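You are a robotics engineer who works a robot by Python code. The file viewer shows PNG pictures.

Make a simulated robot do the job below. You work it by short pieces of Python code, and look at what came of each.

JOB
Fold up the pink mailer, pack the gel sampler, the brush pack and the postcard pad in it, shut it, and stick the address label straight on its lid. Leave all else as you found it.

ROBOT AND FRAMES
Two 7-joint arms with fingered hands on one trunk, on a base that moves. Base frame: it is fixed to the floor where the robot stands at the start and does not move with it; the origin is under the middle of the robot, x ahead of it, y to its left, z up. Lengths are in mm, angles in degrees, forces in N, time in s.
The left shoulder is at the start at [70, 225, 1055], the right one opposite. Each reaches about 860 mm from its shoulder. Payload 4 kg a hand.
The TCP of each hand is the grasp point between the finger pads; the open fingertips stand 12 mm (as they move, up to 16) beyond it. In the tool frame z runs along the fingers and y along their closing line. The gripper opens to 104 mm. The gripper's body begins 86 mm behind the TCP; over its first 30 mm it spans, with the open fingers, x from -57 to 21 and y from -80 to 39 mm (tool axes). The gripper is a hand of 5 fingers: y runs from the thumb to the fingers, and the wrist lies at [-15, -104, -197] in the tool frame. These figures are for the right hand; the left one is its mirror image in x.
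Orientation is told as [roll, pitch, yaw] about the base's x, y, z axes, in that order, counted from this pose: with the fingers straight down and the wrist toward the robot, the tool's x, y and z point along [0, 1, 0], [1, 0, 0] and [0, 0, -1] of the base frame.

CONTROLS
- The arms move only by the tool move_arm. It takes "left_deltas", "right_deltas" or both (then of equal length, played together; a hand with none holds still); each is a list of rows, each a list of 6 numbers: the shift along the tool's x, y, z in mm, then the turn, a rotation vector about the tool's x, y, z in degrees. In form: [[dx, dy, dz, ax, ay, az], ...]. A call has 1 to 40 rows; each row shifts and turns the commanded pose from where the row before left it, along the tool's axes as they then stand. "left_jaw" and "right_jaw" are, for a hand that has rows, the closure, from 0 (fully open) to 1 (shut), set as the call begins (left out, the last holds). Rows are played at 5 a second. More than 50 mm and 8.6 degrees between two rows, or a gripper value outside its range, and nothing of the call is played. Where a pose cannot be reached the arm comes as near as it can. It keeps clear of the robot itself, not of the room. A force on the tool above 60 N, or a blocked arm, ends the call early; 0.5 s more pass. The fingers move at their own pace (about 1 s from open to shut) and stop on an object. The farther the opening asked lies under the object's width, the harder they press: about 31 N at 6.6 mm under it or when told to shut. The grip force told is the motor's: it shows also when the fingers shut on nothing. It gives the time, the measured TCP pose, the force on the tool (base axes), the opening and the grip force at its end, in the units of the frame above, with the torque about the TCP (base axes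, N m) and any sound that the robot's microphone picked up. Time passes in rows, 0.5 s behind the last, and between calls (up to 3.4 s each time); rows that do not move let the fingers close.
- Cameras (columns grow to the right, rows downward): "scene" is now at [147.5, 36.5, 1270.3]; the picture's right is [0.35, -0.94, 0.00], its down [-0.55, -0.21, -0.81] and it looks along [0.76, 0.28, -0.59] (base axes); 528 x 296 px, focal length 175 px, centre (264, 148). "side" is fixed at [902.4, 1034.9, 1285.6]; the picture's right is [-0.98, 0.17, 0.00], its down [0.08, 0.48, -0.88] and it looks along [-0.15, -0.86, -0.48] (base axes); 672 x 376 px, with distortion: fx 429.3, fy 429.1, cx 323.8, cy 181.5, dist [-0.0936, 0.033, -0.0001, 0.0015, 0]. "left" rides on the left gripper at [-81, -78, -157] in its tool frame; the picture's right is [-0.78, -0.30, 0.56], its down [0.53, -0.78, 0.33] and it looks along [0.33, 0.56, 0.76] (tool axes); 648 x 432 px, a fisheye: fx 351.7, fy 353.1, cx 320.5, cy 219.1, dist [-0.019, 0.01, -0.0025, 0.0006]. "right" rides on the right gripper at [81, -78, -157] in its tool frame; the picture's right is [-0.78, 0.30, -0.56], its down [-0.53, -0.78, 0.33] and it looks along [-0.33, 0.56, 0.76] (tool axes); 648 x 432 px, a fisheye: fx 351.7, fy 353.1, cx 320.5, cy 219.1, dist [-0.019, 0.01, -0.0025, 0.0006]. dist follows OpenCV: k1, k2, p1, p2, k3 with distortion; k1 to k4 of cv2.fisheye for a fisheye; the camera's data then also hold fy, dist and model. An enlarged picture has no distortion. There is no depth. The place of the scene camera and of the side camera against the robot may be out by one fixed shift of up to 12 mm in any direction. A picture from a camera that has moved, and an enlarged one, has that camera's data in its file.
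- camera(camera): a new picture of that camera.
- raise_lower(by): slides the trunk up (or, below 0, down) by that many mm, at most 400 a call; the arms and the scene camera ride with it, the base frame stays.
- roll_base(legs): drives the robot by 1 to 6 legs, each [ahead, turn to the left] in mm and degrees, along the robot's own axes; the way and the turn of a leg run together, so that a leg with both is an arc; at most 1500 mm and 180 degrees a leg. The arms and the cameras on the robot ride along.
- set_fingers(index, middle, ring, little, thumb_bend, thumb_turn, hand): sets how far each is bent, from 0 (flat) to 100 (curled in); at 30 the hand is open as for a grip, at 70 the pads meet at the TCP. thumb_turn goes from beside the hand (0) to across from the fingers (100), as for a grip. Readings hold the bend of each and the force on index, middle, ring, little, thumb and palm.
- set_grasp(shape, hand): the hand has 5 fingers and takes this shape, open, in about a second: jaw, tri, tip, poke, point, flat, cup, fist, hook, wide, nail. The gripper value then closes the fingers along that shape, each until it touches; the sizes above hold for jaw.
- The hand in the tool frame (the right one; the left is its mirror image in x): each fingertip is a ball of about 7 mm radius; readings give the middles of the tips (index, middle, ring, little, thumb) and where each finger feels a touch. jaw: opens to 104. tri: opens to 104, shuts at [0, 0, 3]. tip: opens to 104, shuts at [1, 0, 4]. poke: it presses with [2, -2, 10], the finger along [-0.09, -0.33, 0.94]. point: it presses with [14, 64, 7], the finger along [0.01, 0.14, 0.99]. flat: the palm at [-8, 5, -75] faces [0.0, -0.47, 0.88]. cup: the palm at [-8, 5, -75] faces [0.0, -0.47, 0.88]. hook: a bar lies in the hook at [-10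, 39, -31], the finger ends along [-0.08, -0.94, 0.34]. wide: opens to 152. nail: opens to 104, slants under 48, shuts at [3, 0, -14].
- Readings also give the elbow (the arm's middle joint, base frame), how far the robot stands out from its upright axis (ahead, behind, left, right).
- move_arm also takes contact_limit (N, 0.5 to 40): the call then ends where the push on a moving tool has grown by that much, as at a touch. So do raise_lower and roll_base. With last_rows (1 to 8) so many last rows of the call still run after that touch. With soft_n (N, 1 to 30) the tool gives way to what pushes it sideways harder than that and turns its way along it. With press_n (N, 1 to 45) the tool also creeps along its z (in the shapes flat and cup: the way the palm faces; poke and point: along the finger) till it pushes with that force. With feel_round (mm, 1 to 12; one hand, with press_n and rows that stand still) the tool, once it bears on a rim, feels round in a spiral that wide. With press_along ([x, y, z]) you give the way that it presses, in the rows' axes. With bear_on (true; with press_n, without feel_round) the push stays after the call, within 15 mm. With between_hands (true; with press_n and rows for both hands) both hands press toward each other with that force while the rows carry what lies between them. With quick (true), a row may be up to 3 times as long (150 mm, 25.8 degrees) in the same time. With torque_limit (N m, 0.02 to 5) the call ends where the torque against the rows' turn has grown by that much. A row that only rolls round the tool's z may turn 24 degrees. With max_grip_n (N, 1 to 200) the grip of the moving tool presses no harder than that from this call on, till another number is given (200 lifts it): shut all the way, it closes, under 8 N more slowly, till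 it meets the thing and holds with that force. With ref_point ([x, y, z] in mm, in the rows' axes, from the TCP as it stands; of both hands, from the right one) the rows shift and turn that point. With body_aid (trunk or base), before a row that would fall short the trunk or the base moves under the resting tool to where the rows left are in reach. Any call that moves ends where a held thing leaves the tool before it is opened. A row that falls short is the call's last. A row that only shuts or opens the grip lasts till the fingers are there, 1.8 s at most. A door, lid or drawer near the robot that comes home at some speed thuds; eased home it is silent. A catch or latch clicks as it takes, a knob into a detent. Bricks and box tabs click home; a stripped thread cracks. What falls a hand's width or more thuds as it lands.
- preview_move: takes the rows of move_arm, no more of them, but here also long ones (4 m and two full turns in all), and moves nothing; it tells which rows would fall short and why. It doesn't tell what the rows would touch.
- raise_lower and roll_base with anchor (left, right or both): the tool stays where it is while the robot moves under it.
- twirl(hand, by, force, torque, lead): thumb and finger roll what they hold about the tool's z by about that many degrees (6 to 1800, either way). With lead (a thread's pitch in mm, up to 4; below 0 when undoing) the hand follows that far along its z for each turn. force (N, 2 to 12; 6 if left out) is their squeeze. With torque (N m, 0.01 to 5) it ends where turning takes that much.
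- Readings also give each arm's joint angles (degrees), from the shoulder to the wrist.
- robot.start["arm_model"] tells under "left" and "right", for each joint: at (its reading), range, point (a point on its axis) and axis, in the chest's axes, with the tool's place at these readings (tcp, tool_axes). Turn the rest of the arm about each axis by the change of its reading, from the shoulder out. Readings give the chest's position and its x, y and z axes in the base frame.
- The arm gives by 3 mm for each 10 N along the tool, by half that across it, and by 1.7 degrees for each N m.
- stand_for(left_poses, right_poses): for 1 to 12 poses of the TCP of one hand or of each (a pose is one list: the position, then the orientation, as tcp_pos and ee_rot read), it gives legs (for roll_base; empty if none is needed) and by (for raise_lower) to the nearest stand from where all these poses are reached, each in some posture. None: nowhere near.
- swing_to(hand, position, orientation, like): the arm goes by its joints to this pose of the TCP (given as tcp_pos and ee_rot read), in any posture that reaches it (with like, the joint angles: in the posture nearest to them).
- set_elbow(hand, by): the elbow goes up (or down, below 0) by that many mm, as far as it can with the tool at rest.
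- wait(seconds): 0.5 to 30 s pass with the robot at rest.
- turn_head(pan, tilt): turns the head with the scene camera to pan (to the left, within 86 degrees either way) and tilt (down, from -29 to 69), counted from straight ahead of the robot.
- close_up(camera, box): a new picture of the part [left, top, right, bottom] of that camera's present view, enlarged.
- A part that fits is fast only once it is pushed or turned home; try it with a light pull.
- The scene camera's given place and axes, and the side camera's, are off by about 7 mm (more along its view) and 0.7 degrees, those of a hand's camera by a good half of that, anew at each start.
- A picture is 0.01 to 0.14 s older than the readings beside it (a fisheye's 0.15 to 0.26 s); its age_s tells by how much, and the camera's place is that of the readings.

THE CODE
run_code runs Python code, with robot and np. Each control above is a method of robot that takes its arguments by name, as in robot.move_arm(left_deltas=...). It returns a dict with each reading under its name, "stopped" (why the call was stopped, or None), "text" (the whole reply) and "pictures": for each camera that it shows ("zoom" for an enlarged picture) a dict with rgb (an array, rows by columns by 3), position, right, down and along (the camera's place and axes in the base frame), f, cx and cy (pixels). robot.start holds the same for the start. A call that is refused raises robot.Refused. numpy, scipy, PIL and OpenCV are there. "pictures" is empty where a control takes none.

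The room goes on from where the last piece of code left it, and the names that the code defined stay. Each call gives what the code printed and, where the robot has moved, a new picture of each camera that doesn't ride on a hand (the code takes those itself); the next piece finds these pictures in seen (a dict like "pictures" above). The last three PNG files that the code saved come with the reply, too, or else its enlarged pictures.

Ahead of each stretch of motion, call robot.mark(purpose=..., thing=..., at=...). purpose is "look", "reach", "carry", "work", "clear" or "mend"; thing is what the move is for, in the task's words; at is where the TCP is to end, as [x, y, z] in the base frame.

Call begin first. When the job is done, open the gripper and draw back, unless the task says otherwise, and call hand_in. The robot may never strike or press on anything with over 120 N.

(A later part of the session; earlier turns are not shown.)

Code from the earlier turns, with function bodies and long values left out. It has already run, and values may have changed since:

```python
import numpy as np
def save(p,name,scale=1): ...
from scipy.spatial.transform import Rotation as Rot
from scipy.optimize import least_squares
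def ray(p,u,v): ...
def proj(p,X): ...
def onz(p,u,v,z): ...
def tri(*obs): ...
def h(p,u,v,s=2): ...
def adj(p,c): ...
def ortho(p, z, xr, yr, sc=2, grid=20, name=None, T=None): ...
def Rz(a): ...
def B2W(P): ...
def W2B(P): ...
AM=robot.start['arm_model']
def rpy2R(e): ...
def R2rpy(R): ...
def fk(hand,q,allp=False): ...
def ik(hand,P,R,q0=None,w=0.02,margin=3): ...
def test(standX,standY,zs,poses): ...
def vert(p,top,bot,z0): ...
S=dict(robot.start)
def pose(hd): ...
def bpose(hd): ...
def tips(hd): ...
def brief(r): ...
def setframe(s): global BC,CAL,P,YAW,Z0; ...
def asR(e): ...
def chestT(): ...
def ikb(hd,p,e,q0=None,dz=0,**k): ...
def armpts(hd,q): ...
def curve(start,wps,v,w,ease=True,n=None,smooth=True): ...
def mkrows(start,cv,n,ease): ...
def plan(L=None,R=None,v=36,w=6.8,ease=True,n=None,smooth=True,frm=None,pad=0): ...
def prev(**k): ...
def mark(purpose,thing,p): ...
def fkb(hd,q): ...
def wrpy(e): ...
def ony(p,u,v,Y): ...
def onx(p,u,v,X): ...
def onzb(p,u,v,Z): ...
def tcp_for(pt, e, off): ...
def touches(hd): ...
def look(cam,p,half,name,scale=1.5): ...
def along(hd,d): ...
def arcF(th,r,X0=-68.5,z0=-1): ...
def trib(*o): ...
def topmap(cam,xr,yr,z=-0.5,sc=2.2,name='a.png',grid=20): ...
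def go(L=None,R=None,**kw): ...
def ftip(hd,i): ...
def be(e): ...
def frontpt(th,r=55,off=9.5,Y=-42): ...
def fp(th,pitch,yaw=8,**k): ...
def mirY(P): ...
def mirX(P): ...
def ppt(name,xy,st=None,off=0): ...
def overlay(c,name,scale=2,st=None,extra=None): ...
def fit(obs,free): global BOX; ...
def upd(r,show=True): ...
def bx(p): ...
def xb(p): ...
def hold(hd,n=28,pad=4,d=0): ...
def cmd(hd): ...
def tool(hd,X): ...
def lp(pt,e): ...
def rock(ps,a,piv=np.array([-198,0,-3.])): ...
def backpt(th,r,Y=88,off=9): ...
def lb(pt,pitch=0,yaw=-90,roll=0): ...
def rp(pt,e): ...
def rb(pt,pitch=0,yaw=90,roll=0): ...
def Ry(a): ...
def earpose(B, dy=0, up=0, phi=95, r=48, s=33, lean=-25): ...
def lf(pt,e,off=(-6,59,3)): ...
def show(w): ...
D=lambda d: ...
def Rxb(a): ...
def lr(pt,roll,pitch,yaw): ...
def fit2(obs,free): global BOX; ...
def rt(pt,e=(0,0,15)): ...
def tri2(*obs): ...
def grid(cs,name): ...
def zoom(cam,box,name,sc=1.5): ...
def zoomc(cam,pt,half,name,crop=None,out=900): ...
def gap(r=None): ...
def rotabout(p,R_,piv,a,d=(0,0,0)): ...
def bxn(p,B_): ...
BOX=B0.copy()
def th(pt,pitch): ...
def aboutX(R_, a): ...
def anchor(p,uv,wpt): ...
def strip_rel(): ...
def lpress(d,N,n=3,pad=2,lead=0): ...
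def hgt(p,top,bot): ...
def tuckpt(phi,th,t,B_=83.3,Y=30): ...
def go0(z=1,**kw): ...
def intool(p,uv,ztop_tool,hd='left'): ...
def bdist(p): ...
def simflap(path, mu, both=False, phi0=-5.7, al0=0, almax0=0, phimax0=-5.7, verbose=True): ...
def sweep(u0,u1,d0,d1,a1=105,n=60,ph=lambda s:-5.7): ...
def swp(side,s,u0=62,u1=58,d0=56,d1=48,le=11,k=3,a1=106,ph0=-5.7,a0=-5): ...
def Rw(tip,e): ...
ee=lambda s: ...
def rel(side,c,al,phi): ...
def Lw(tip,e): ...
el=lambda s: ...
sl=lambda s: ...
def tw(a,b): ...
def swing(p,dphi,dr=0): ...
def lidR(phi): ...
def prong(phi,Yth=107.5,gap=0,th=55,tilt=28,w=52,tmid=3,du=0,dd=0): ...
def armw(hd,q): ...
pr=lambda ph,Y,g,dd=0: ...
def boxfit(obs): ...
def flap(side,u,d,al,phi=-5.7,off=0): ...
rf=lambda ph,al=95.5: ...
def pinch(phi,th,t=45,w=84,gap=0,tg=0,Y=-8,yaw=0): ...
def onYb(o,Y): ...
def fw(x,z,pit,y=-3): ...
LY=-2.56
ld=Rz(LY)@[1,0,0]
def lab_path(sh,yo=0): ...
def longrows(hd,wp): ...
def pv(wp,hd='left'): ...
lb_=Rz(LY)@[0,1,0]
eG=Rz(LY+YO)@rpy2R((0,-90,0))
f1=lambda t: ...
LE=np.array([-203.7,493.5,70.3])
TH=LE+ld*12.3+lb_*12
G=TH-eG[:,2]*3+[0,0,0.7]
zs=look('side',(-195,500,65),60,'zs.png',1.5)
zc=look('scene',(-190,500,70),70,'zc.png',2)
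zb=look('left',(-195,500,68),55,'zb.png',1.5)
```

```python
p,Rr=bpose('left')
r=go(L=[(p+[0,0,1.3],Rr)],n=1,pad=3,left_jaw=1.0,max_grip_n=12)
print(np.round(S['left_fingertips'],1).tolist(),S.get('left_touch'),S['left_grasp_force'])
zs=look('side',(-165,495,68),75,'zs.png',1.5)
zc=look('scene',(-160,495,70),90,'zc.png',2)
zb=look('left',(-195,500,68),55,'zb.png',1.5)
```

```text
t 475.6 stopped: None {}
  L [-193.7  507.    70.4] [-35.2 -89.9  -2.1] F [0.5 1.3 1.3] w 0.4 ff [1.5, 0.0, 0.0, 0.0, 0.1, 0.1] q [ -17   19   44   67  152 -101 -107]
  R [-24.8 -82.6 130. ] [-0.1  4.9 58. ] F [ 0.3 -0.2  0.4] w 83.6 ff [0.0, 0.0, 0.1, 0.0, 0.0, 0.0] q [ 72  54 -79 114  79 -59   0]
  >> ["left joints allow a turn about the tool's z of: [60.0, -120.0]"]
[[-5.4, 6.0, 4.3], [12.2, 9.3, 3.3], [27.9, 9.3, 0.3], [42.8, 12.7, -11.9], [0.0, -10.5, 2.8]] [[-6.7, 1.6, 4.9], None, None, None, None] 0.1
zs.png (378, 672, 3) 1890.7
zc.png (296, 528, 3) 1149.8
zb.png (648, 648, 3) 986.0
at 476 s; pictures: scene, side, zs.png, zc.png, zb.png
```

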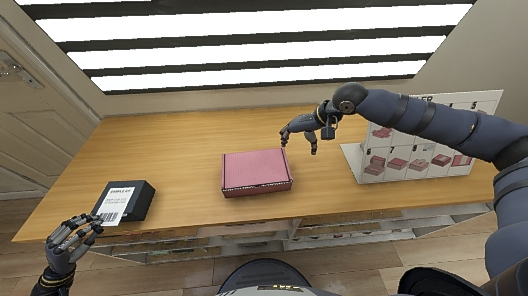

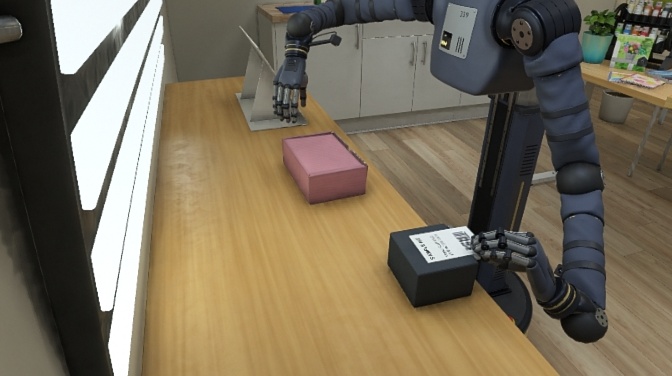

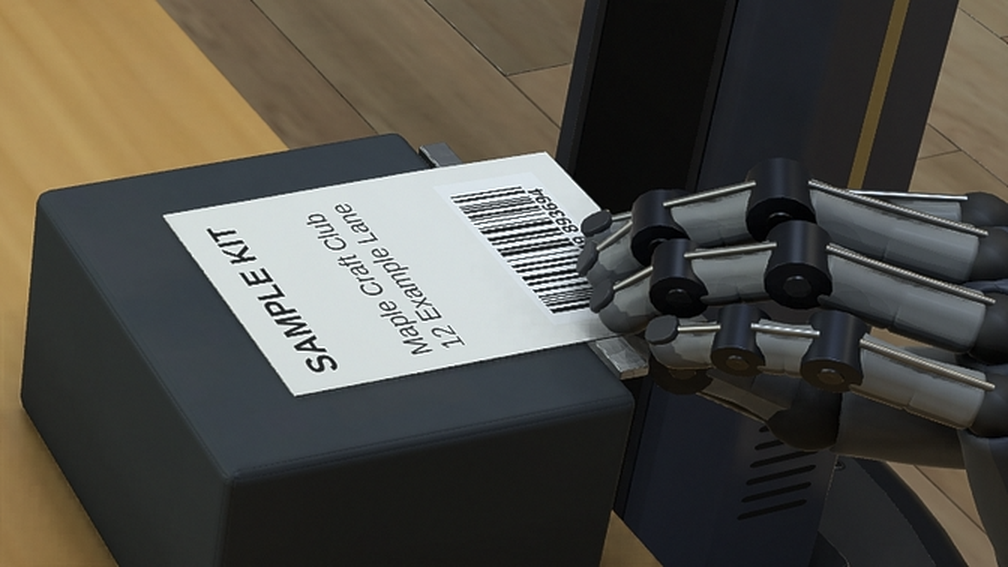

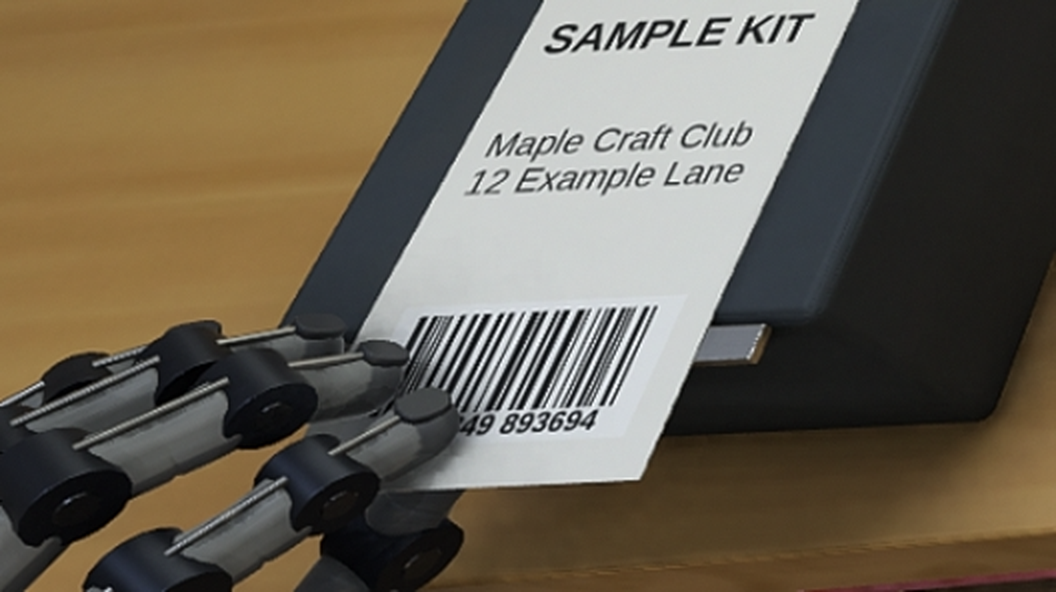

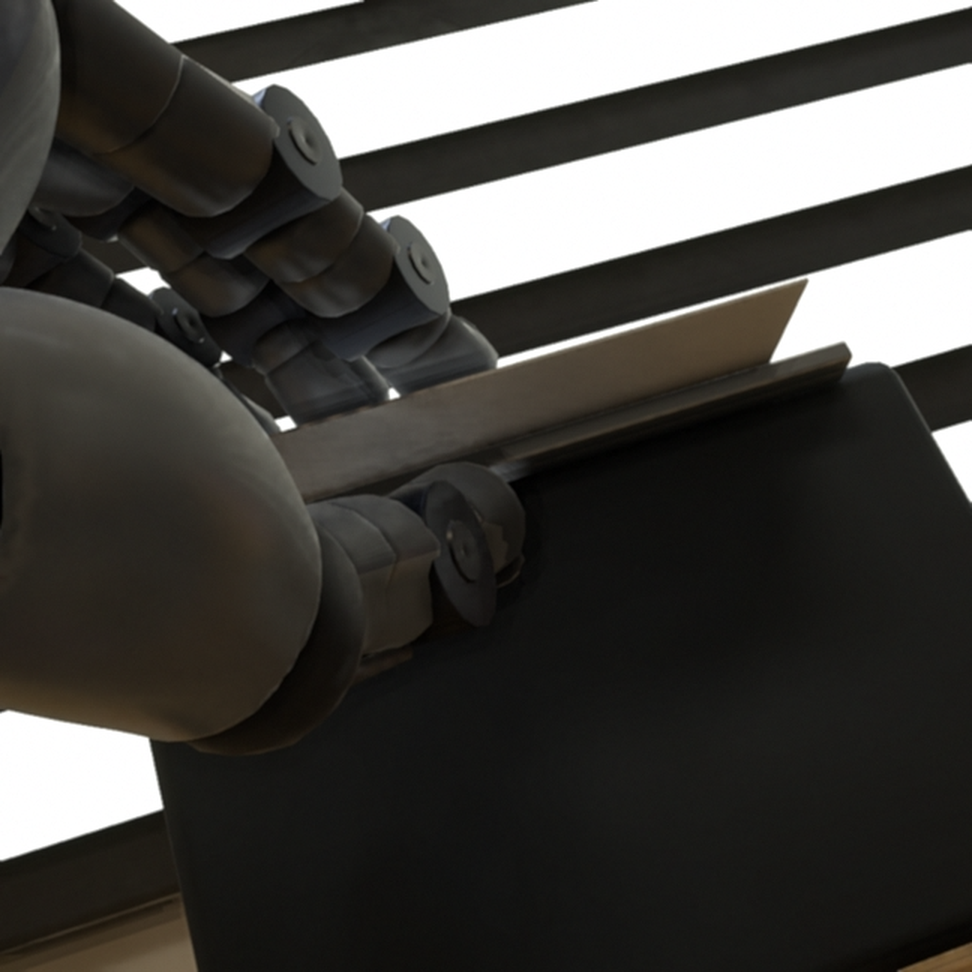

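```python
r=robot.wait(seconds=0.5); upd(r)
print(np.round(S['left_fingertips'],1).tolist(),S.get('left_touch'),S['left_grasp_force'])
zb=look('left',(-195,500,68),55,'zb.png',1.5)
```

```text
t 476.1 stopped: None {}
  L [-192.4  506.7   71. ] [ 30.5 -89.9 -67.7] F [ 2.2 -0.2  1.8] w 0.0 ff [4.7, 1.0, 2.8, 0.0, 1.5, 0.0] q [ -17   19   44   67  152 -101 -108]
  R [-24.7 -82.9 129.8] [-0.1  4.9 58. ] F [-0.4 -0.6 -0.3] w 83.6 ff [0.0, 0.0, 0.0, 0.0, 0.1, 0.1] q [ 72  54 -79 114  79 -59   0]
[[-6.3, 6.2, 4.7], [10.7, 7.1, 2.8], [28.3, 4.8, 0.8], [42.6, 3.4, -12.7], [-1.3, -6.6, 2.7]] [[-6.2, 0.4, 4.1], [11.7, 0.6, 2.9], [27.9, -0.4, 1.1], None, [-0.5, -0.4, 2.4]] 11.3
zb.png (648, 648, 3) 980.6
at 476 s; pictures: scene, side, zb.png
```

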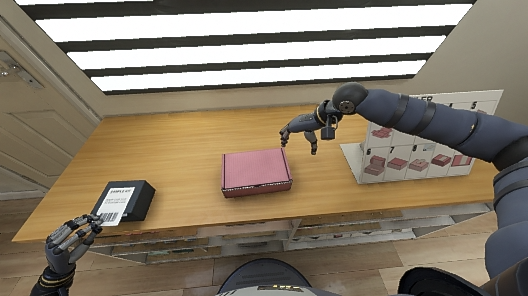

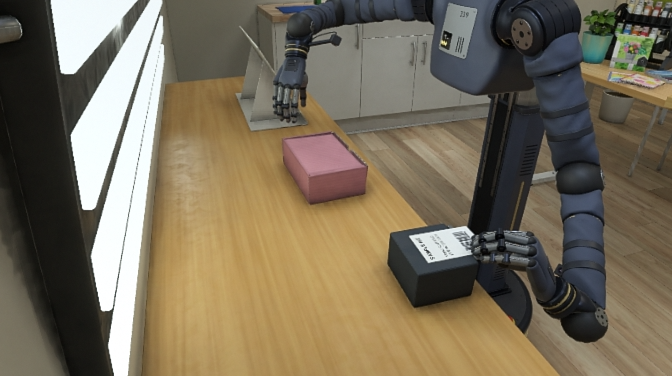

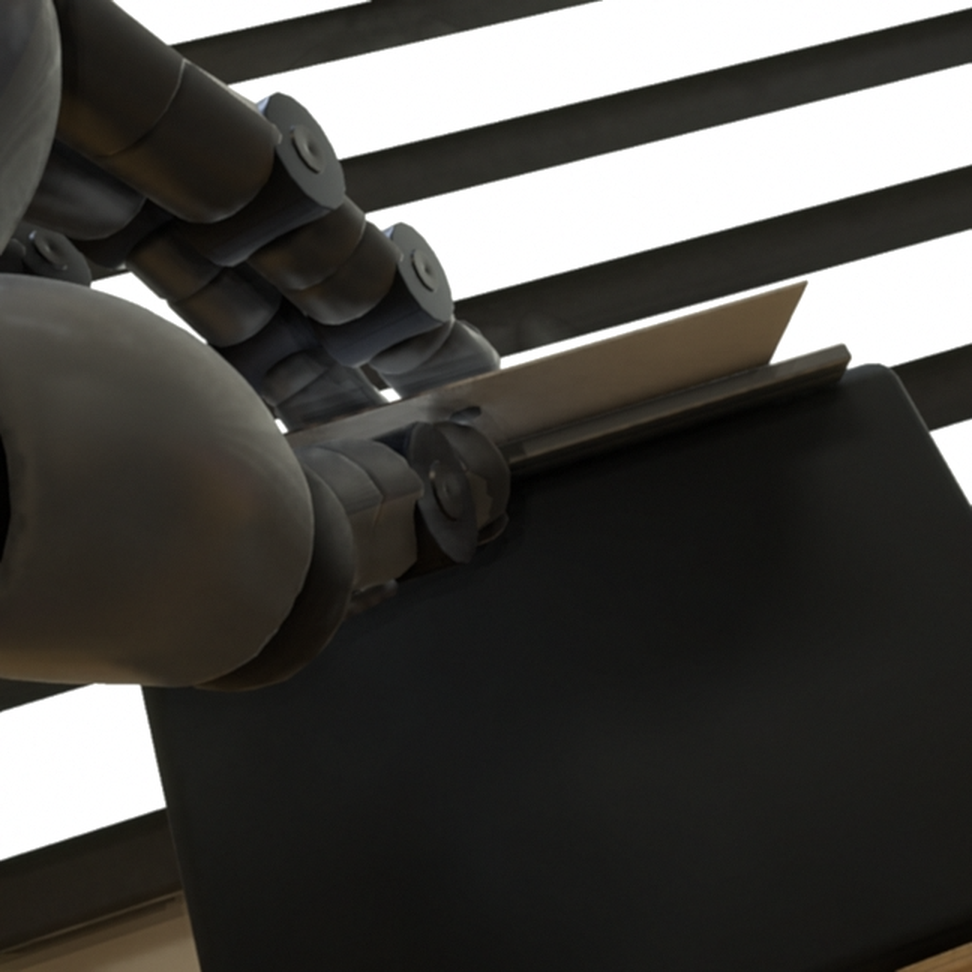

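```python
p,Rr=bpose('left')
mark('carry','address label',bx((-25,-5,110)))
r=go(L=[(p+[-3,0,5],Rr),(p+[-8,0,14],Rr)],n=5,contact_limit=9)
print(np.round(S['left_fingertips'],1).tolist(),S.get('left_touch'),S['left_grasp_force'])
zs=look('side',(-160,495,72),80,'zs.png',1.5)
zc=look('scene',(-160,495,75),90,'zc.png',2)
zb=look('left',(-170,495,80),75,'zb.png',1.5)
```

```text
t 477.4 stopped: None {}
  L [-203.   508.    84.1] [-28.  -89.8  -9.5] F [-0.7  0.2 -0.1] w 0.0 ff [4.8, 1.3, 0.1, 0.0, 7.0, 0.0] q [ -19   18   46   71  153 -100 -105]
  R [-24.9 -82.4 130. ] [-0.1  4.9 58. ] F [-0.6 -0.2  0.1] w 83.6 ff [0.0, 0.1, 0.0, 0.1, 0.0, 0.0] q [ 72  54 -79 114  80 -59   0]
  >> ["left joints allow a turn about the tool's z of: [70.0, -110.0]"]
[[-6.6, 4.2, 3.7], [11.4, 5.2, 3.4], [26.7, 2.8, -1.8], [42.6, 3.4, -12.7], [0.1, -4.3, 2.1]] [[-2.8, 0.4, 3.2], [9.5, 0.2, 4.1], None, None, [0.5, 0.8, 1.9]] 8.3
zs.png (378, 672, 3) 1761.9
zc.png (296, 528, 3) 1142.2
zb.png (648, 648, 3) 783.6
at 477 s; pictures: scene, side, zs.png, zc.png, zb.png
```

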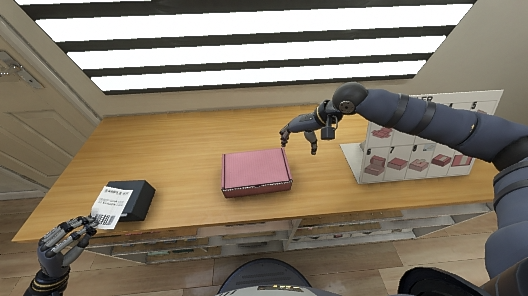

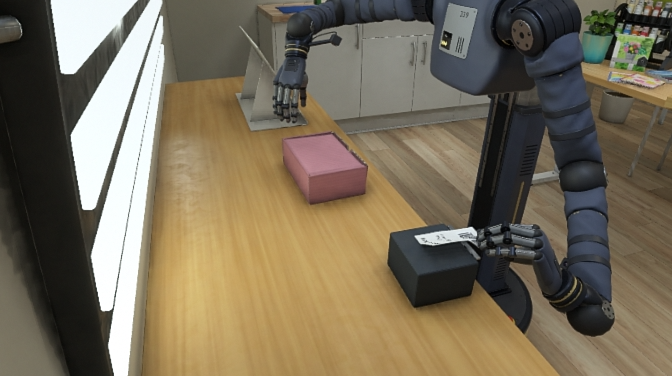

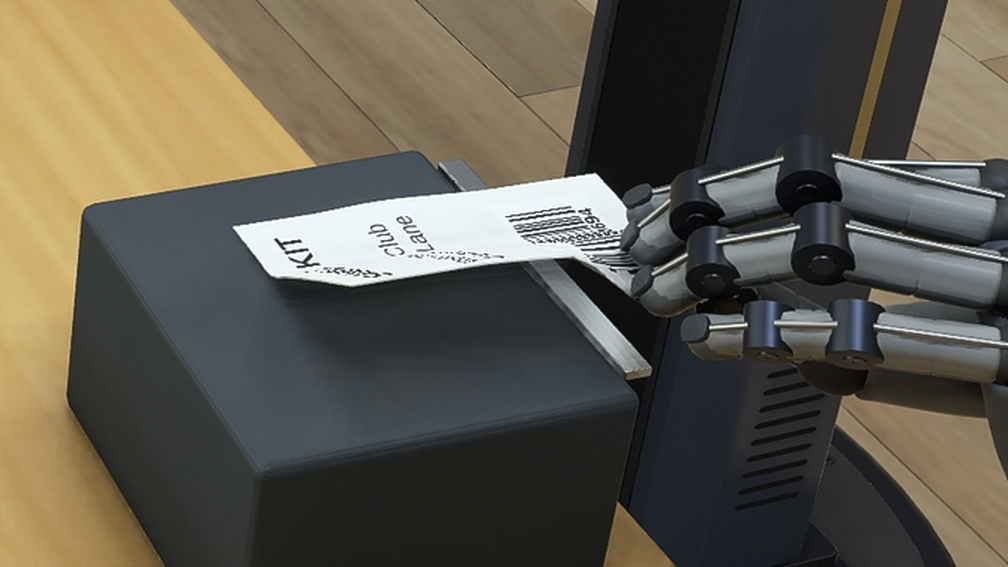

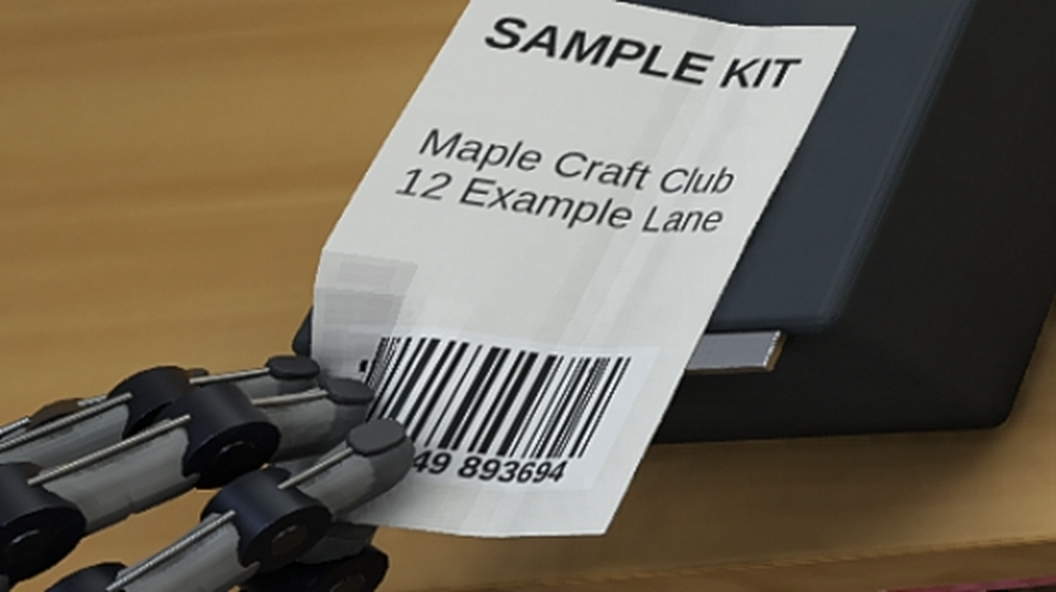

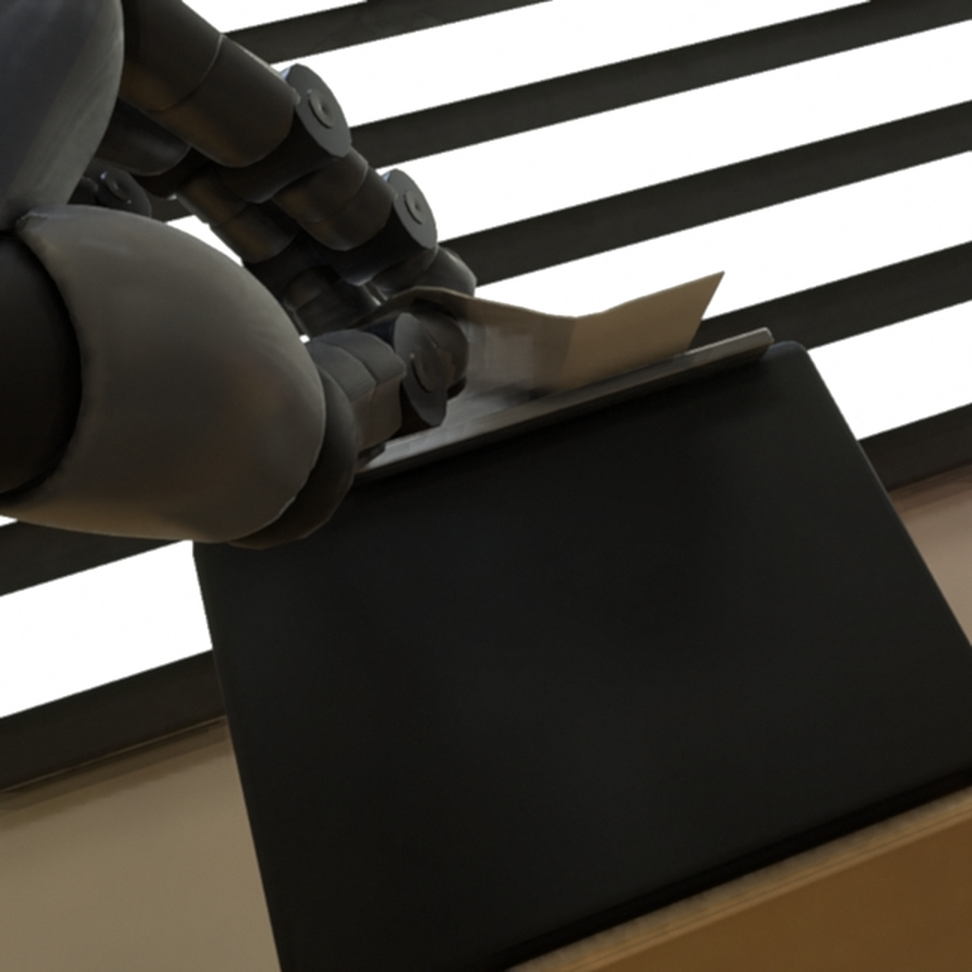

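```python
zc=look('scene',(-150,495,80),110,'zc.png',2)
zs2=look('side',(-160,490,80),50,'zs2.png',1.5)
```

```text
zc.png (296, 528, 3) 935.6
zs2.png (378, 672, 3) 2824.6
at 477 s; pictures: zc.png, zs2.png
```

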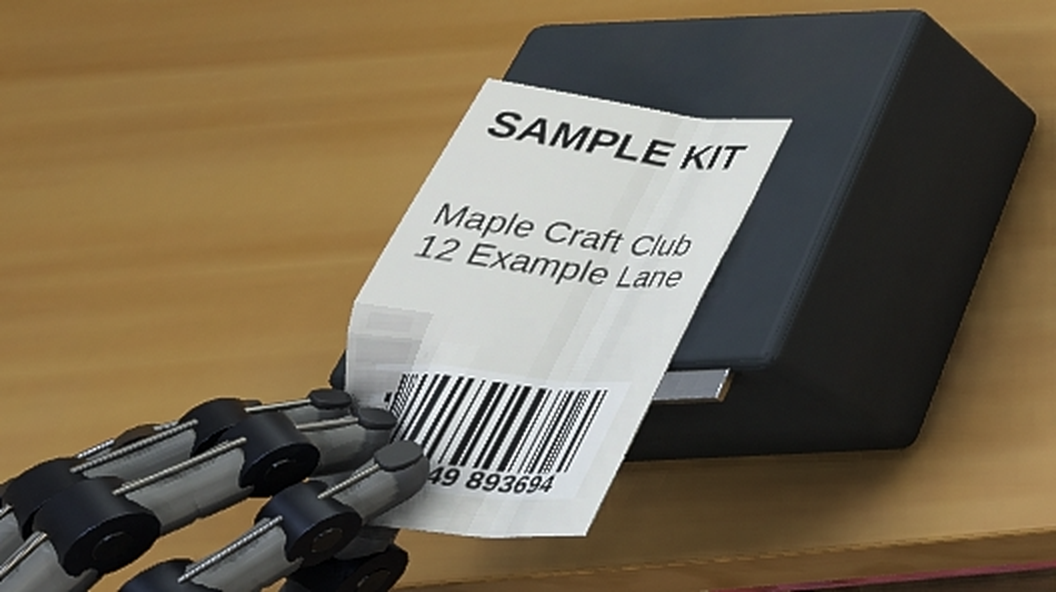

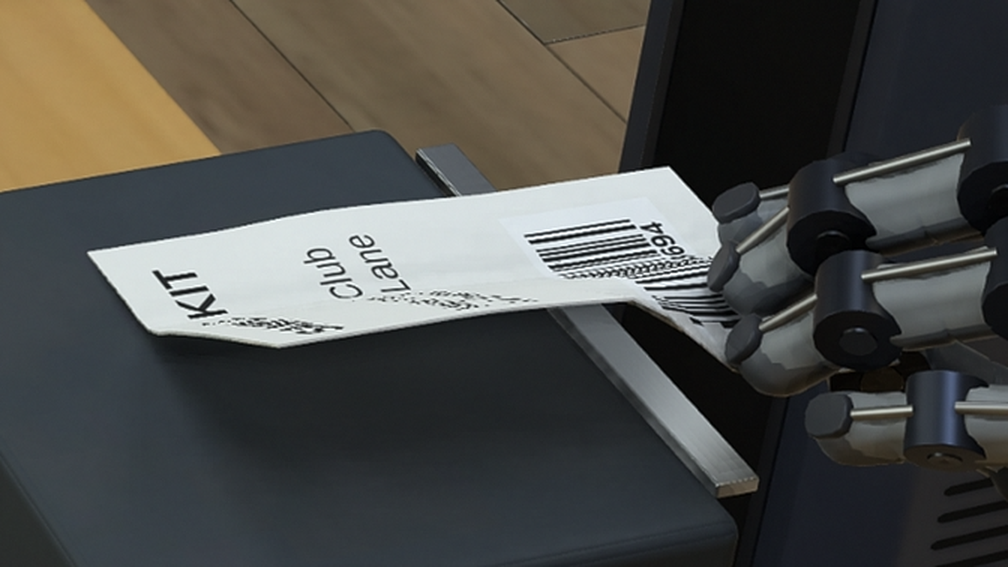

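```python
for nm,a,b in[('far R',(88,252),(792,120)),('far kink',(150,333),(702,120)),('far L',(281,347),(488,78)),('L kink',(635,301),(354,301)),('near R',(668,167),(585,535))]:
    print(nm,f1(tri2(h(zs2,*a,1.5),h(zc,*b,2))))
print('near R',f1(tri2(h(zb,724,272,1.5),h(zc,585,535,2))),'near kink',f1(tri2(h(zb,577,317,1.5),h(zc,470,537,2))))
print(tips('left').round(1))
```

```text
far R (array([-100.5,  451. ,   72.1]), [2.1, 2.1])
far kink (array([-98.9, 476.5,  73.2]), [2.2, 2.2])
far L (array([-96.4, 518.2, 101.5]), [2.4, 2.4])
L kink (array([-158.3,  523.4,  100.2]), [2.4, 2.4])
near R (array([-212.8,  459.6,   72.1]), [2.0, 2.0])
near R (array([-212.2,  456.3,   75.4]), [0.4, 0.4]) near kink (array([-210.9,  482.1,   76.3]), [1.2, 1.2])
[[-204.1  500.5   88.3]
 [-193.4  515.    89.3]
 [-188.2  530.3   86.9]
 [-187.2  549.5   87.5]
 [-201.3  506.8   79.8]]
at 477 s; pictures: none, as the robot has not moved
```

```python
Rxm=lambda a:Rot.from_euler('x',a,degrees=True).as_matrix(); Rym=lambda a:Rot.from_euler('y',a,degrees=True).as_matrix()
p0,e0=bpose('left')
def hand(yaw,tau,rho): return Rz(yaw)@Rym(tau)@Rxm(-rho)@Rz(-LY)@e0
for rho in(30,20,10):
    wp=[(p0+[-12,-5,45],hand(LY,0,rho*0.4)),((-170,330,150),hand(0,8,rho)),(bx((-45,0,150)),hand(3,15,rho)),(bx((-26,-5,116)),hand(3,24,rho))]
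    print(rho,pv(wp)); q=None
    for p,e in wp:
        q,e1,e2=ikb('left',np.array(p,float),e,q0=q); a=armw('left',q); print('  ',q.round(0),round(e1,1),'elbow',a[3].round(0),'wrist',a[5].round(0),'cam',(np.array(p)+asR(e)@[-81,-78,-157]).round(0))
```

```text
30 left hand would fall short: row 3, 4 (row 3: the arm would meet the robot's body; short by 170.0 mm and 5.0 degrees; another posture of the arm reaches the last pose; with body_aid the robot looks for a place from which the rows are in reach)
   [-23.  13.  47.  82. 161. -91. -95.] 0.0 elbow [-550.  380.   96.] wrist [-364.  611.    1.] cam [-390.  518.   49.]
   [-32. -14.  30. 111. 152. -65. -96.] 0.0 elbow [-591.  221.  109.] wrist [-343.  387.   20.] cam [-355.  312.   96.]
   [ -32.  -20.  -17.  105.  161.  -45. -148.] 0.6 elbow [-583.  173.  122.] wrist [-290.  110.   43.] cam [-288.   32.  119.]
   [ -31.  -20.  -16.  104.  161.  -36. -146.] 2.5 elbow [-578.  173.  119.] wrist [-284.  113.   40.] cam [-271.   28.  115.]
20 left hand would fall short: row 3, 4 (row 3: the arm would meet the robot's body; short by 47.0 mm and 1.0 degrees; another posture of the arm reaches the last pose; with body_aid the robot looks for a place from which the rows are in reach)
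   [-24.  14.  48.  82. 159. -93. -97.] 0.0 elbow [-549.  387.   98.] wrist [-363.  619.    9.] cam [-390.  523.   49.]
   [-31. -10.  32. 112. 148. -67. -98.] 0.0 elbow [-592.  243.  105.] wrist [-342.  412.   32.] cam [-355.  326.   94.]
   [ -33.  -20.  -14.  109.  148.  -42. -141.] 0.0 elbow [-588.  174.  124.] wrist [-288.  132.   54.] cam [-289.   46.  117.]
   [ -31.  -20.  -14.  108.  149.  -33. -141.] 0.0 elbow [-581.  174.  120.] wrist [-282.  128.   50.] cam [-273.   42.  114.]
10 every row is in reach
   [-24.  15.  48.  82. 157. -94. -99.] 0.0 elbow [-549.  393.  100.] wrist [-363.  627.   17.] cam [-389.  529.   50.]
   [-31.  -7.  34. 113. 143. -69. -99.] 0.0 elbow [-592.  264.  103.] wrist [-339.  435.   49.] cam [-355.  340.   95.]
   [ -33.  -20.  -12.  114.  131.  -39. -132.] 0.0 elbow [-590.  175.  125.] wrist [-285.  156.   70.] cam [-290.   60.  118.]
   [ -31.  -19.  -12.  112.  129.  -30. -127.] 0.0 elbow [-581.  181.  117.] wrist [-276.  151.   65.] cam [-273.   56.  114.]
at 477 s; pictures: scene, side
```

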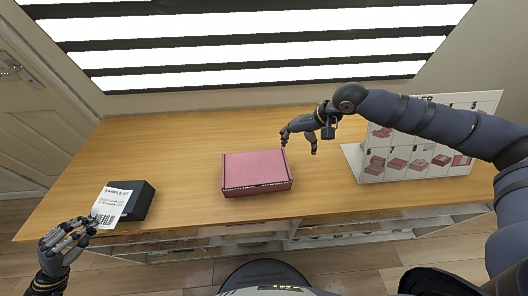

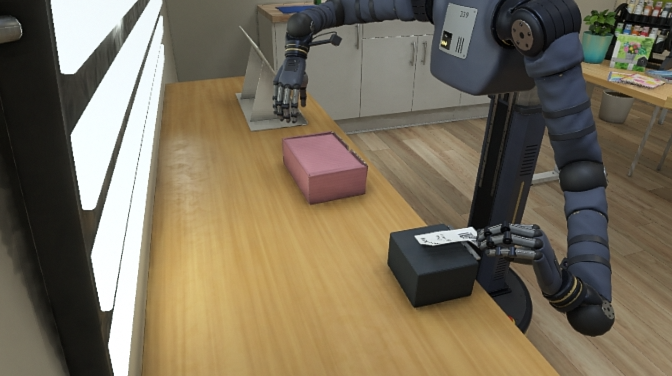

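```python
rng=np.random.default_rng(0); lo,hi=np.array(AM['left']['range']).T
def sols(p,e,n=60,dz=0):
    out=[]
    for i in range(n):
        q,e1,e2=ikb('left',np.array(p,float),e,q0=rng.uniform(lo+5,hi-5),dz=dz,w=0.005)
        if e1<0.5 and e2<0.5: out.append(q)
    out=sorted(out,key=lambda q:(q[5]>0,q[1])); last=None
    for q in out:
        if last is None or np.abs(q-last).max()>14: a=armw('left',q); print('  ',q.round(0),'elbow',a[3].round(0)); last=q
print('final'); sols(bx((-26,-5,116)),hand(3,24,30))
print('mid'); sols((-170,330,150),hand(0,8,20))
print('now'); sols(p0,e0)
```

```text
final
   [ -20.    1.  -36.  103. -144.  -42.  169.] elbow [-533.  285.   77.]
   [  47.   18. -119.  103.  -73. -112.  147.] elbow [-208.  374.  169.]
   [   2.   19.  -65.  103. -108.  -67.  147.] elbow [-414.  382.   76.]
   [  33.   23. -102.  103.  -85.  -97.  144.] elbow [-269.  399.  129.]
   [ 21.  23. -87. 103. -94. -85. 144.] elbow [-324.  403.  103.]
   [-31. -20. -18. 103. -13.  37.  28.] elbow [-577.  173.  118.]
   [-19.   2. -37. 103.  37.  43. -12.] elbow [-531.  288.   77.]
   [ -9.  12. -51. 103.  58.  54. -26.] elbow [-476.  345.   70.]
   [  47.   18. -119.  103.  107.  112.  -33.] elbow [-208.  373.  169.]
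   [  3.  19. -66. 103.  72.  68. -33.] elbow [-412.  383.   77.]
   [ 16.  23. -81. 103.  83.  80. -36.] elbow [-348.  401.   94.]
mid
   [-24. -20.  43. 112. 136. -75. -87.] elbow [-549.  191.   99.]
   [ -43.   30.    1.  112. -161.  -62. -147.] elbow [-616.  456.  171.]
   [ -38.   52.  -19.  112. -137.  -74. -169.] elbow [-548.  549.  220.]
   [  48.   67. -130.  112. -110. -112.  167.] elbow [-338.  588.  288.]
   [  36.   70. -116.  112. -112. -107.  169.] elbow [-364.  594.  283.]
   [-24. -20.  43. 112. -44.  75.  93.] elbow [-551.  192.   99.]
   [-38.   4.  20. 112. -15.  61.  66.] elbow [-624.  320.  123.]
   [-43.  29.   2. 112.  18.  61.  35.] elbow [-618.  450.  168.]
   [-41.  47. -13. 112.  38.  71.  16.] elbow [-569.  530.  208.]
   [-32.  60. -30. 112.  49.  81.   5.] elbow [-513.  571.  236.]
   [-20.  67. -47. 112.  56.  88.  -1.] elbow [-472.  588.  253.]
   [ -1.  71. -72. 112.  61.  95.  -5.] elbow [-430.  596.  267.]
   [  30.   71. -108.  112.   67.  105.  -10.] elbow [-377.  596.  281.]
   [  2.  71. -75. 112.  61.  96.  -6.] elbow [-425.  596.  268.]
   [  25.   71. -102.  112.   66.  103.   -9.] elbow [-386.  597.  278.]
   [151. 117. 144. 112.  52.  83.   3.] elbow [-498.  578.  243.]
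now
   [  -4.    9.   69.   70.  131. -112.  -90.] elbow [-448.  359.   70.]
   [ -35.   49.    2.   70. -161.  -98. -141.] elbow [-542.  540.  204.]
   [ -32.   61.  -19.   70. -146. -104. -153.] elbow [-507.  576.  241.]
   [ -20.   69.  -44.   70. -134. -110. -161.] elbow [-466.  594.  265.]
   [ 165.  109.  128.   70. -131. -112. -163.] elbow [-455.  597.  270.]
   [ -4.   9.  69.  70. -49. 112.  90.] elbow [-448.  359.   70.]
   [-21.  20.  42.  70. -23.  99.  72.] elbow [-530.  418.  103.]
   [-32.  36.  19.  70.   2.  95.  52.] elbow [-556.  491.  160.]
   [-35.  48.   4.  70.  17.  97.  40.] elbow [-544.  536.  200.]
   [-33.  59. -14.  70.  32. 102.  29.] elbow [-514.  570.  235.]
   [-25.  67. -35.  70.  43. 108.  21.] elbow [-479.  590.  259.]
   [-15.  71. -52.  70.  49. 112.  17.] elbow [-455.  597.  270.]
   [165. 109. 128.  70.  49. 112.  17.] elbow [-455.  597.  270.]
at 477 s; pictures: none, as the robot has not moved
```

```python
fin=[(bx((-45,0,150)),hand(3,20,30)),(bx((-26,-5,116)),hand(3,24,30))]
lift=(p0+[-12,-5,50],hand(LY,0,0))
tests={}
for tau in(20,35,50):
    for rho in(-15,0):
        for yaw in(0,20):
            mids=[((-170,340,180),hand(yaw*.7,tau*.7,rho*.7)),((-130,150,190),hand(yaw,tau,rho))]
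            t=pv([lift]+mids+fin); print(tau,rho,yaw,t[:130])
```

```text
20 -15 0 left hand would fall short: row 4, 5 (row 4: the arm would meet the robot's body; short by 59.0 mm and 26.0 degrees; another postu
20 -15 20 every row is in reach
20 0 0 left hand would fall short: row 4, 5 (row 4: the arm would meet the robot's body; short by 68.0 mm and 21.0 degrees; another postu
20 0 20 left hand would fall short: row 3, 4, 5 (row 3: the arm would meet the robot's body; short by 6.0 mm and 0.0 degrees; another post
35 -15 0 left hand would fall short: row 3 (row 3: joint 4 at its end (1 is at the shoulder); short by 68.0 mm and 4.0 degrees; another pos
35 -15 20 left hand would fall short: row 3, 4, 5 (row 3: joint 4 at its end (1 is at the shoulder); short by 141.0 mm and 9.0 degrees; anot
35 0 0 every row is in reach
35 0 20 left hand would fall short: row 3, 4, 5 (row 3: joint 4 at its end (1 is at the shoulder); short by 106.0 mm and 7.0 degrees; anot
50 -15 0 left hand would fall short: row 3, 4 (row 3: joint 4 at its end (1 is at the shoulder); short by 122.0 mm and 10.0 degrees; anothe
50 -15 20 left hand would fall short: row 3, 4, 5 (row 3: joint 4 at its end (1 is at the shoulder); short by 182.0 mm and 15.0 degrees; ano
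50 0 0 left hand would fall short: row 3, 4 (row 3: joint 4 at its end (1 is at the shoulder); short by 122.0 mm and 10.0 degrees; anothe
50 0 20 left hand would fall short: row 3, 4, 5 (row 3: joint 4 at its end (1 is at the shoulder); short by 176.0 mm and 15.0 degrees; ano
at 477 s; pictures: scene, side
```

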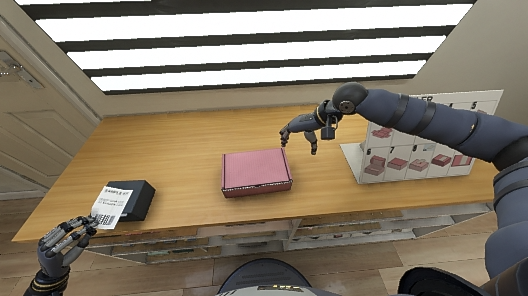

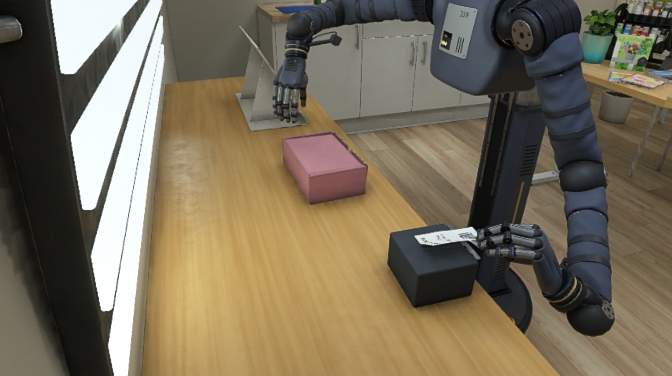

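```python
r=go(L=[(p0+[-10,-4,28],e0),(p0+[-6,-45,66],hand(LY,6,0))],n=5)
print(np.round(S['left_fingertips'],1).tolist(),S['left_grasp_force'])
pc=bpose('left')[0]+[45,-12,-5]
zs=look('side',pc,70,'zs.png',1.5)
zc=look('scene',pc,100,'zc.png',2)
zb=look('left',pc,85,'zb.png',1.5)
```

```text
t 478.9 stopped: None {}
  L [-207.9  459.6  151.7] [-32.4 -83.6  -5. ] F [-0.  -0.1 -0.3] w 0.0 ff [4.3, 1.4, 0.0, 0.0, 6.1, 0.1] q [-27  10  51  98 148 -85 -93]
  R [-24.7 -82.6 129.9] [-0.1  5.  58. ] F [0.5 0.7 0.3] w 83.6 ff [0.0, 0.0, 0.0, 0.0, 0.0, 0.1] q [ 72  54 -79 114  79 -59   0]
  >> ["left joints allow a turn about the tool's z of: [100.0, -90.0]"]
[[-5.5, 4.1, 3.4], [11.4, 5.2, 3.4], [26.7, 2.8, -1.8], [42.6, 3.4, -12.7], [-0.1, -4.1, 1.6]] 8.1
zs.png (378, 672, 3) 2013.4
zc.png (296, 528, 3) 907.7
zb.png (648, 648, 3) 730.7
at 479 s; pictures: scene, side, zs.png, zc.png, zb.png
```

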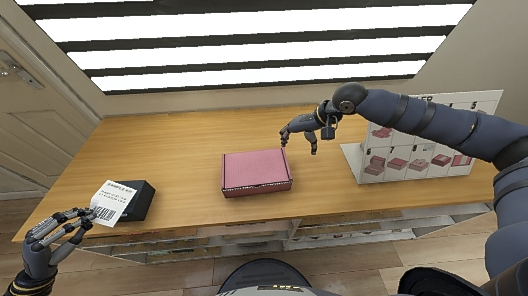

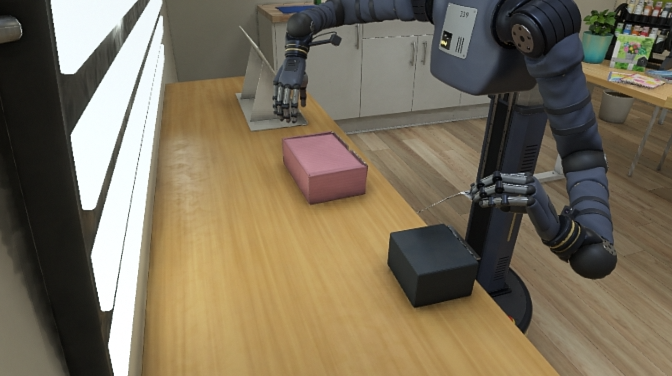

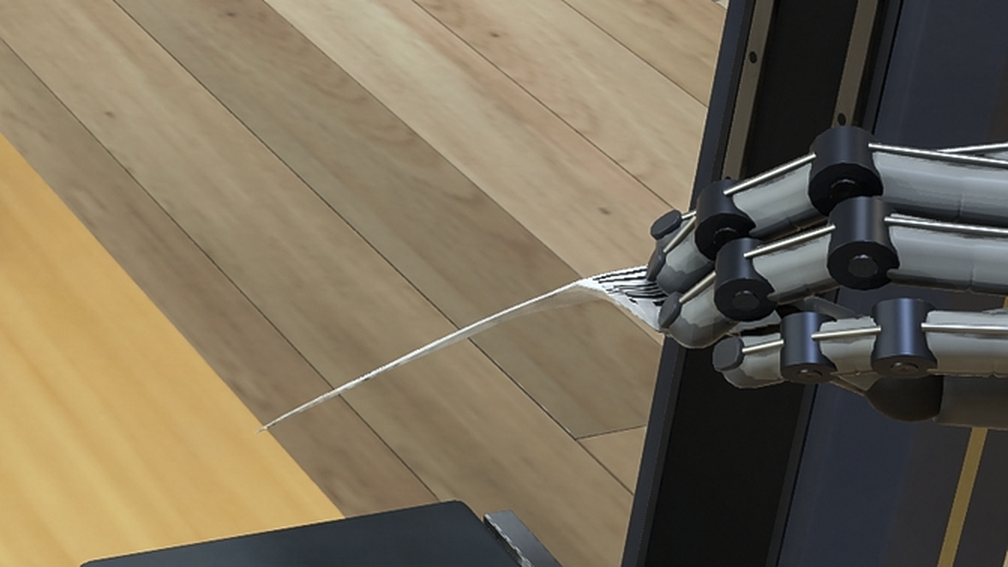

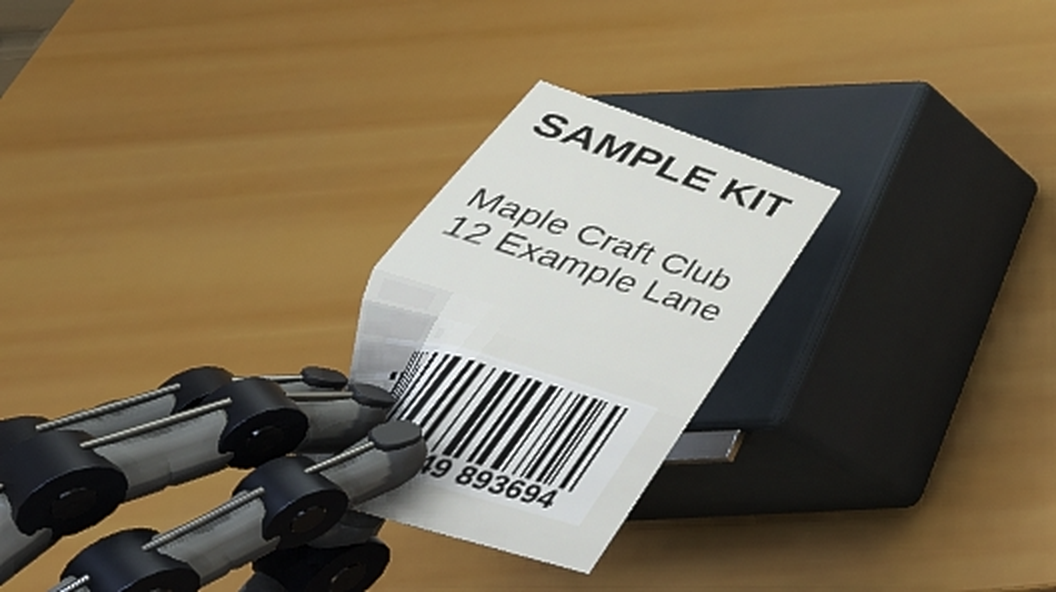

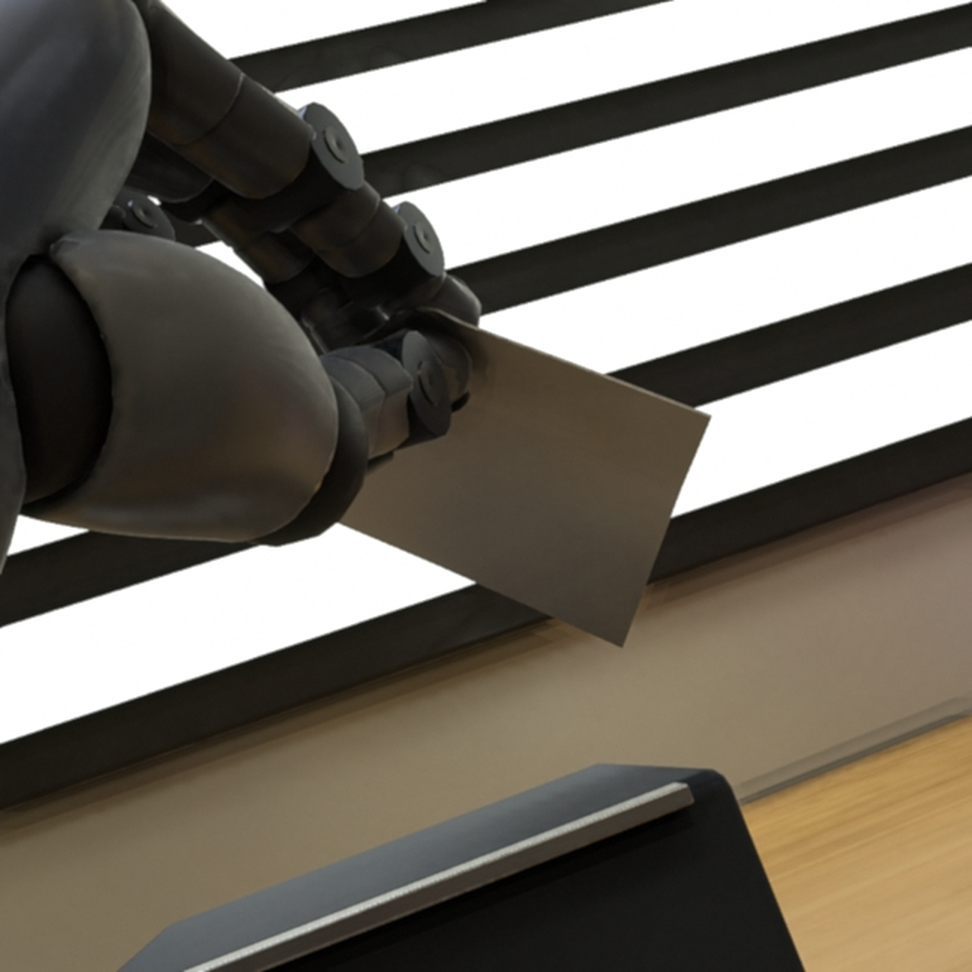

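```python
cFR=tri2(h(zc,839,190,2),h(zb,622,647,1.5)); cNR=tri2(h(zc,588,573,2),h(zb,711,416,1.5)); cK=tri2(h(zc,372,268,2),h(zs,585,280,1.5)); cFL=tri2(h(zc,541,80,2),h(zs,260,431,1.5))
print(f1(cFR),f1(cNR),f1(cK),f1(cFL),f1(tri2(h(zc,839,190,2),h(zb,622,647,1.5),h(zs,260,431,1.5))))
print(np.linalg.norm(cFR[0]-cNR[0]),np.linalg.norm(cFR[0]-cFL[0]))
for nm,c in[('FR',cFR),('NR',cNR),('FL',cFL),('K',cK)]: print(nm,((proj(zs,B2W(c[0]))[0]+.5)*1.5).round(0))
a=cFR[0]-cNR[0]; b=cFL[0]-cFR[0]; print(a/np.linalg.norm(a),b/np.linalg.norm(b),np.degrees(np.arccos(a@b/np.linalg.norm(a)/np.linalg.norm(b))))
```

```text
(array([-114. ,  418.9,   98.4]), [0.5, 0.5]) (array([-223.2,  422. ,  123.7]), [0.1, 0.1]) (array([-162.8,  475.6,  163.3]), [3.1, 3.1]) (array([-89.9, 479.6, 137.1]), [5.7, 5.7]) (array([-115.9,  420.3,   97.6]), [2.5, 1.2, 2.9])
112.10411550041965 75.94803748123698
FR [242. 420.]
NR [639. 275.]
FL [286. 435.]
K [572. 280.]
[ 0.97 -0.03 -0.23] [0.32 0.8  0.51] 80.12592293228761
at 479 s; pictures: none, as the robot has not moved
```

```python
def lineres(o,P,Q):
    a,d=ray(*o); n=np.cross(B2W(Q)-B2W(P),d); return (B2W(P)-a)@n/np.linalg.norm(n)
def ptres(o,P):
    a,d=ray(*o); q=B2W(P)-a; return q-d*(q@d)
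def labfit(pts,lines,x0):
    def C(x):
        M=Rot.from_euler('xyz',x[3:6],degrees=True).as_matrix(); return {k:x[:3]+M@np.array(v) for k,v in dict(FR=(56.2,-38,0),FL=(56.2,38,0),NR=(-56.2,-38,0),NL=(-56.2,38,0)).items()}
    def f(x):
        c=C(x); return np.r_[np.concatenate([ptres(o,c[k]) for k,o in pts]),[lineres(o,c[a],c[b]) for a,b,o in lines]]
    s=least_squares(f,x0); print('label',s.x.round(1),'rms',np.sqrt(np.mean(s.fun**2)).round(2)); return s.x,C(s.x)
x,c=labfit([('FR',h(zc,839,190,2)),('FR',h(zb,622,647,1.5)),('NR',h(zc,588,573,2)),('NR',h(zb,711,416,1.5)),('FL',h(zc,541,80,2))],[('FR','FL',h(zb,345,525,1.5)),('NR','NL',h(zb,470,328,1.5)),('NR','NL',h(zc,400,521,2))],[-160,450,130,34,12,-2])
pL,RL=bpose('left'); ML=Rot.from_euler('xyz',x[3:6],degrees=True).as_matrix()
LAB_R=RL.T@ML; LAB_C={k:RL.T@(v-pL) for k,v in c.items()}; print({k:v.round(1) for k,v in c.items()}); print('pinch in label',(ML.T@(pL+RL@[-3,0,2.5]-x[:3])).round(1))
def labpose(far,yaw,tau,roll=0):
    M=Rz(yaw)@Rym(tau)@Rxm(roll); Rh=M@LAB_R.T; return (np.array(far,float)-Rh@((LAB_C['FR']+LAB_C['FL'])/2),Rh)
for tau in(20,25,30):
  for roll in(0,10,20):
    p,Rh=labpose(bx((70,-17,73)),BOX[2],tau,roll); print(tau,roll,xb(p).round(0),'wrist',(p+Rh@[15,-104,-197]).round(0),'IP',xb(p+Rh@[0,-20,-14]).round(0),'MCP',xb(p+Rh@[0,-31,-46]).round(0),'little',xb(p+Rh@[42.6,3.4,-12.7]).round(0),'ring',xb(p+Rh@[26.7,2.8,-1.8]).round(0))
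```

```text
label [-161.8  448.2  135.6   42.    13.3   -1.8] rms 0.44
{'FR': array([-113.9,  418.4,   97.9]), 'FL': array([-100.4,  474.5,  147.3]), 'NR': array([-223.2,  421.9,  123.8]), 'NL': array([-209.7,  478. ,  173.3])}
pinch in label [-48.7   7.8  -0.3]
20 0 [-30.  -6. 106.] wrist [-274.   58.  -11.] IP [-45. -14.  89.] MCP [-76. -10.  76.] little [-25.  29.  79.] ring [-21.  14.  91.]
20 10 [-29.  -6. 108.] wrist [-273.   89.   -4.] IP [-45. -10.  90.] MCP [-76.  -2.  78.] little [-22.  33.  87.] ring [-19.  16.  96.]
20 20 [-29.  -6. 110.] wrist [-271.  118.    7.] IP [-45.  -6.  92.] MCP [-75.   6.  81.] little [-19.  35.  95.] ring [-17.  17. 101.]
25 0 [-27.  -6. 115.] wrist [-280.   58.   15.] IP [-44. -14.  99.] MCP [-76. -10.  89.] little [-24.  29.  87.] ring [-19.  14.  98.]
25 10 [-26.  -6. 117.] wrist [-279.   89.   21.] IP [-43. -10. 100.] MCP [-75.  -2.  91.] little [-21.  33.  95.] ring [-17.  16. 103.]
25 20 [-25.  -6. 118.] wrist [-275.  118.   32.] IP [-43.  -6. 101.] MCP [-73.   6.  94.] little [-17.  35. 103.] ring [-14.  17. 109.]
30 0 [-23.  -6. 123.] wrist [-284.   58.   41.] IP [-41. -14. 109.] MCP [-74. -10. 102.] little [-23.  29.  95.] ring [-17.  14. 106.]
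30 10 [-22.  -6. 125.] wrist [-282.   89.   47.] IP [-40. -10. 110.] MCP [-73.  -2. 103.] little [-18.  33. 102.] ring [-14.  16. 111.]
30 20 [-21.  -6. 126.] wrist [-278.  118.   57.] IP [-40.  -6. 111.] MCP [-71.   6. 106.] little [-14.  35. 110.] ring [-11.  17. 116.]
at 479 s; pictures: none, as the robot has not moved
```

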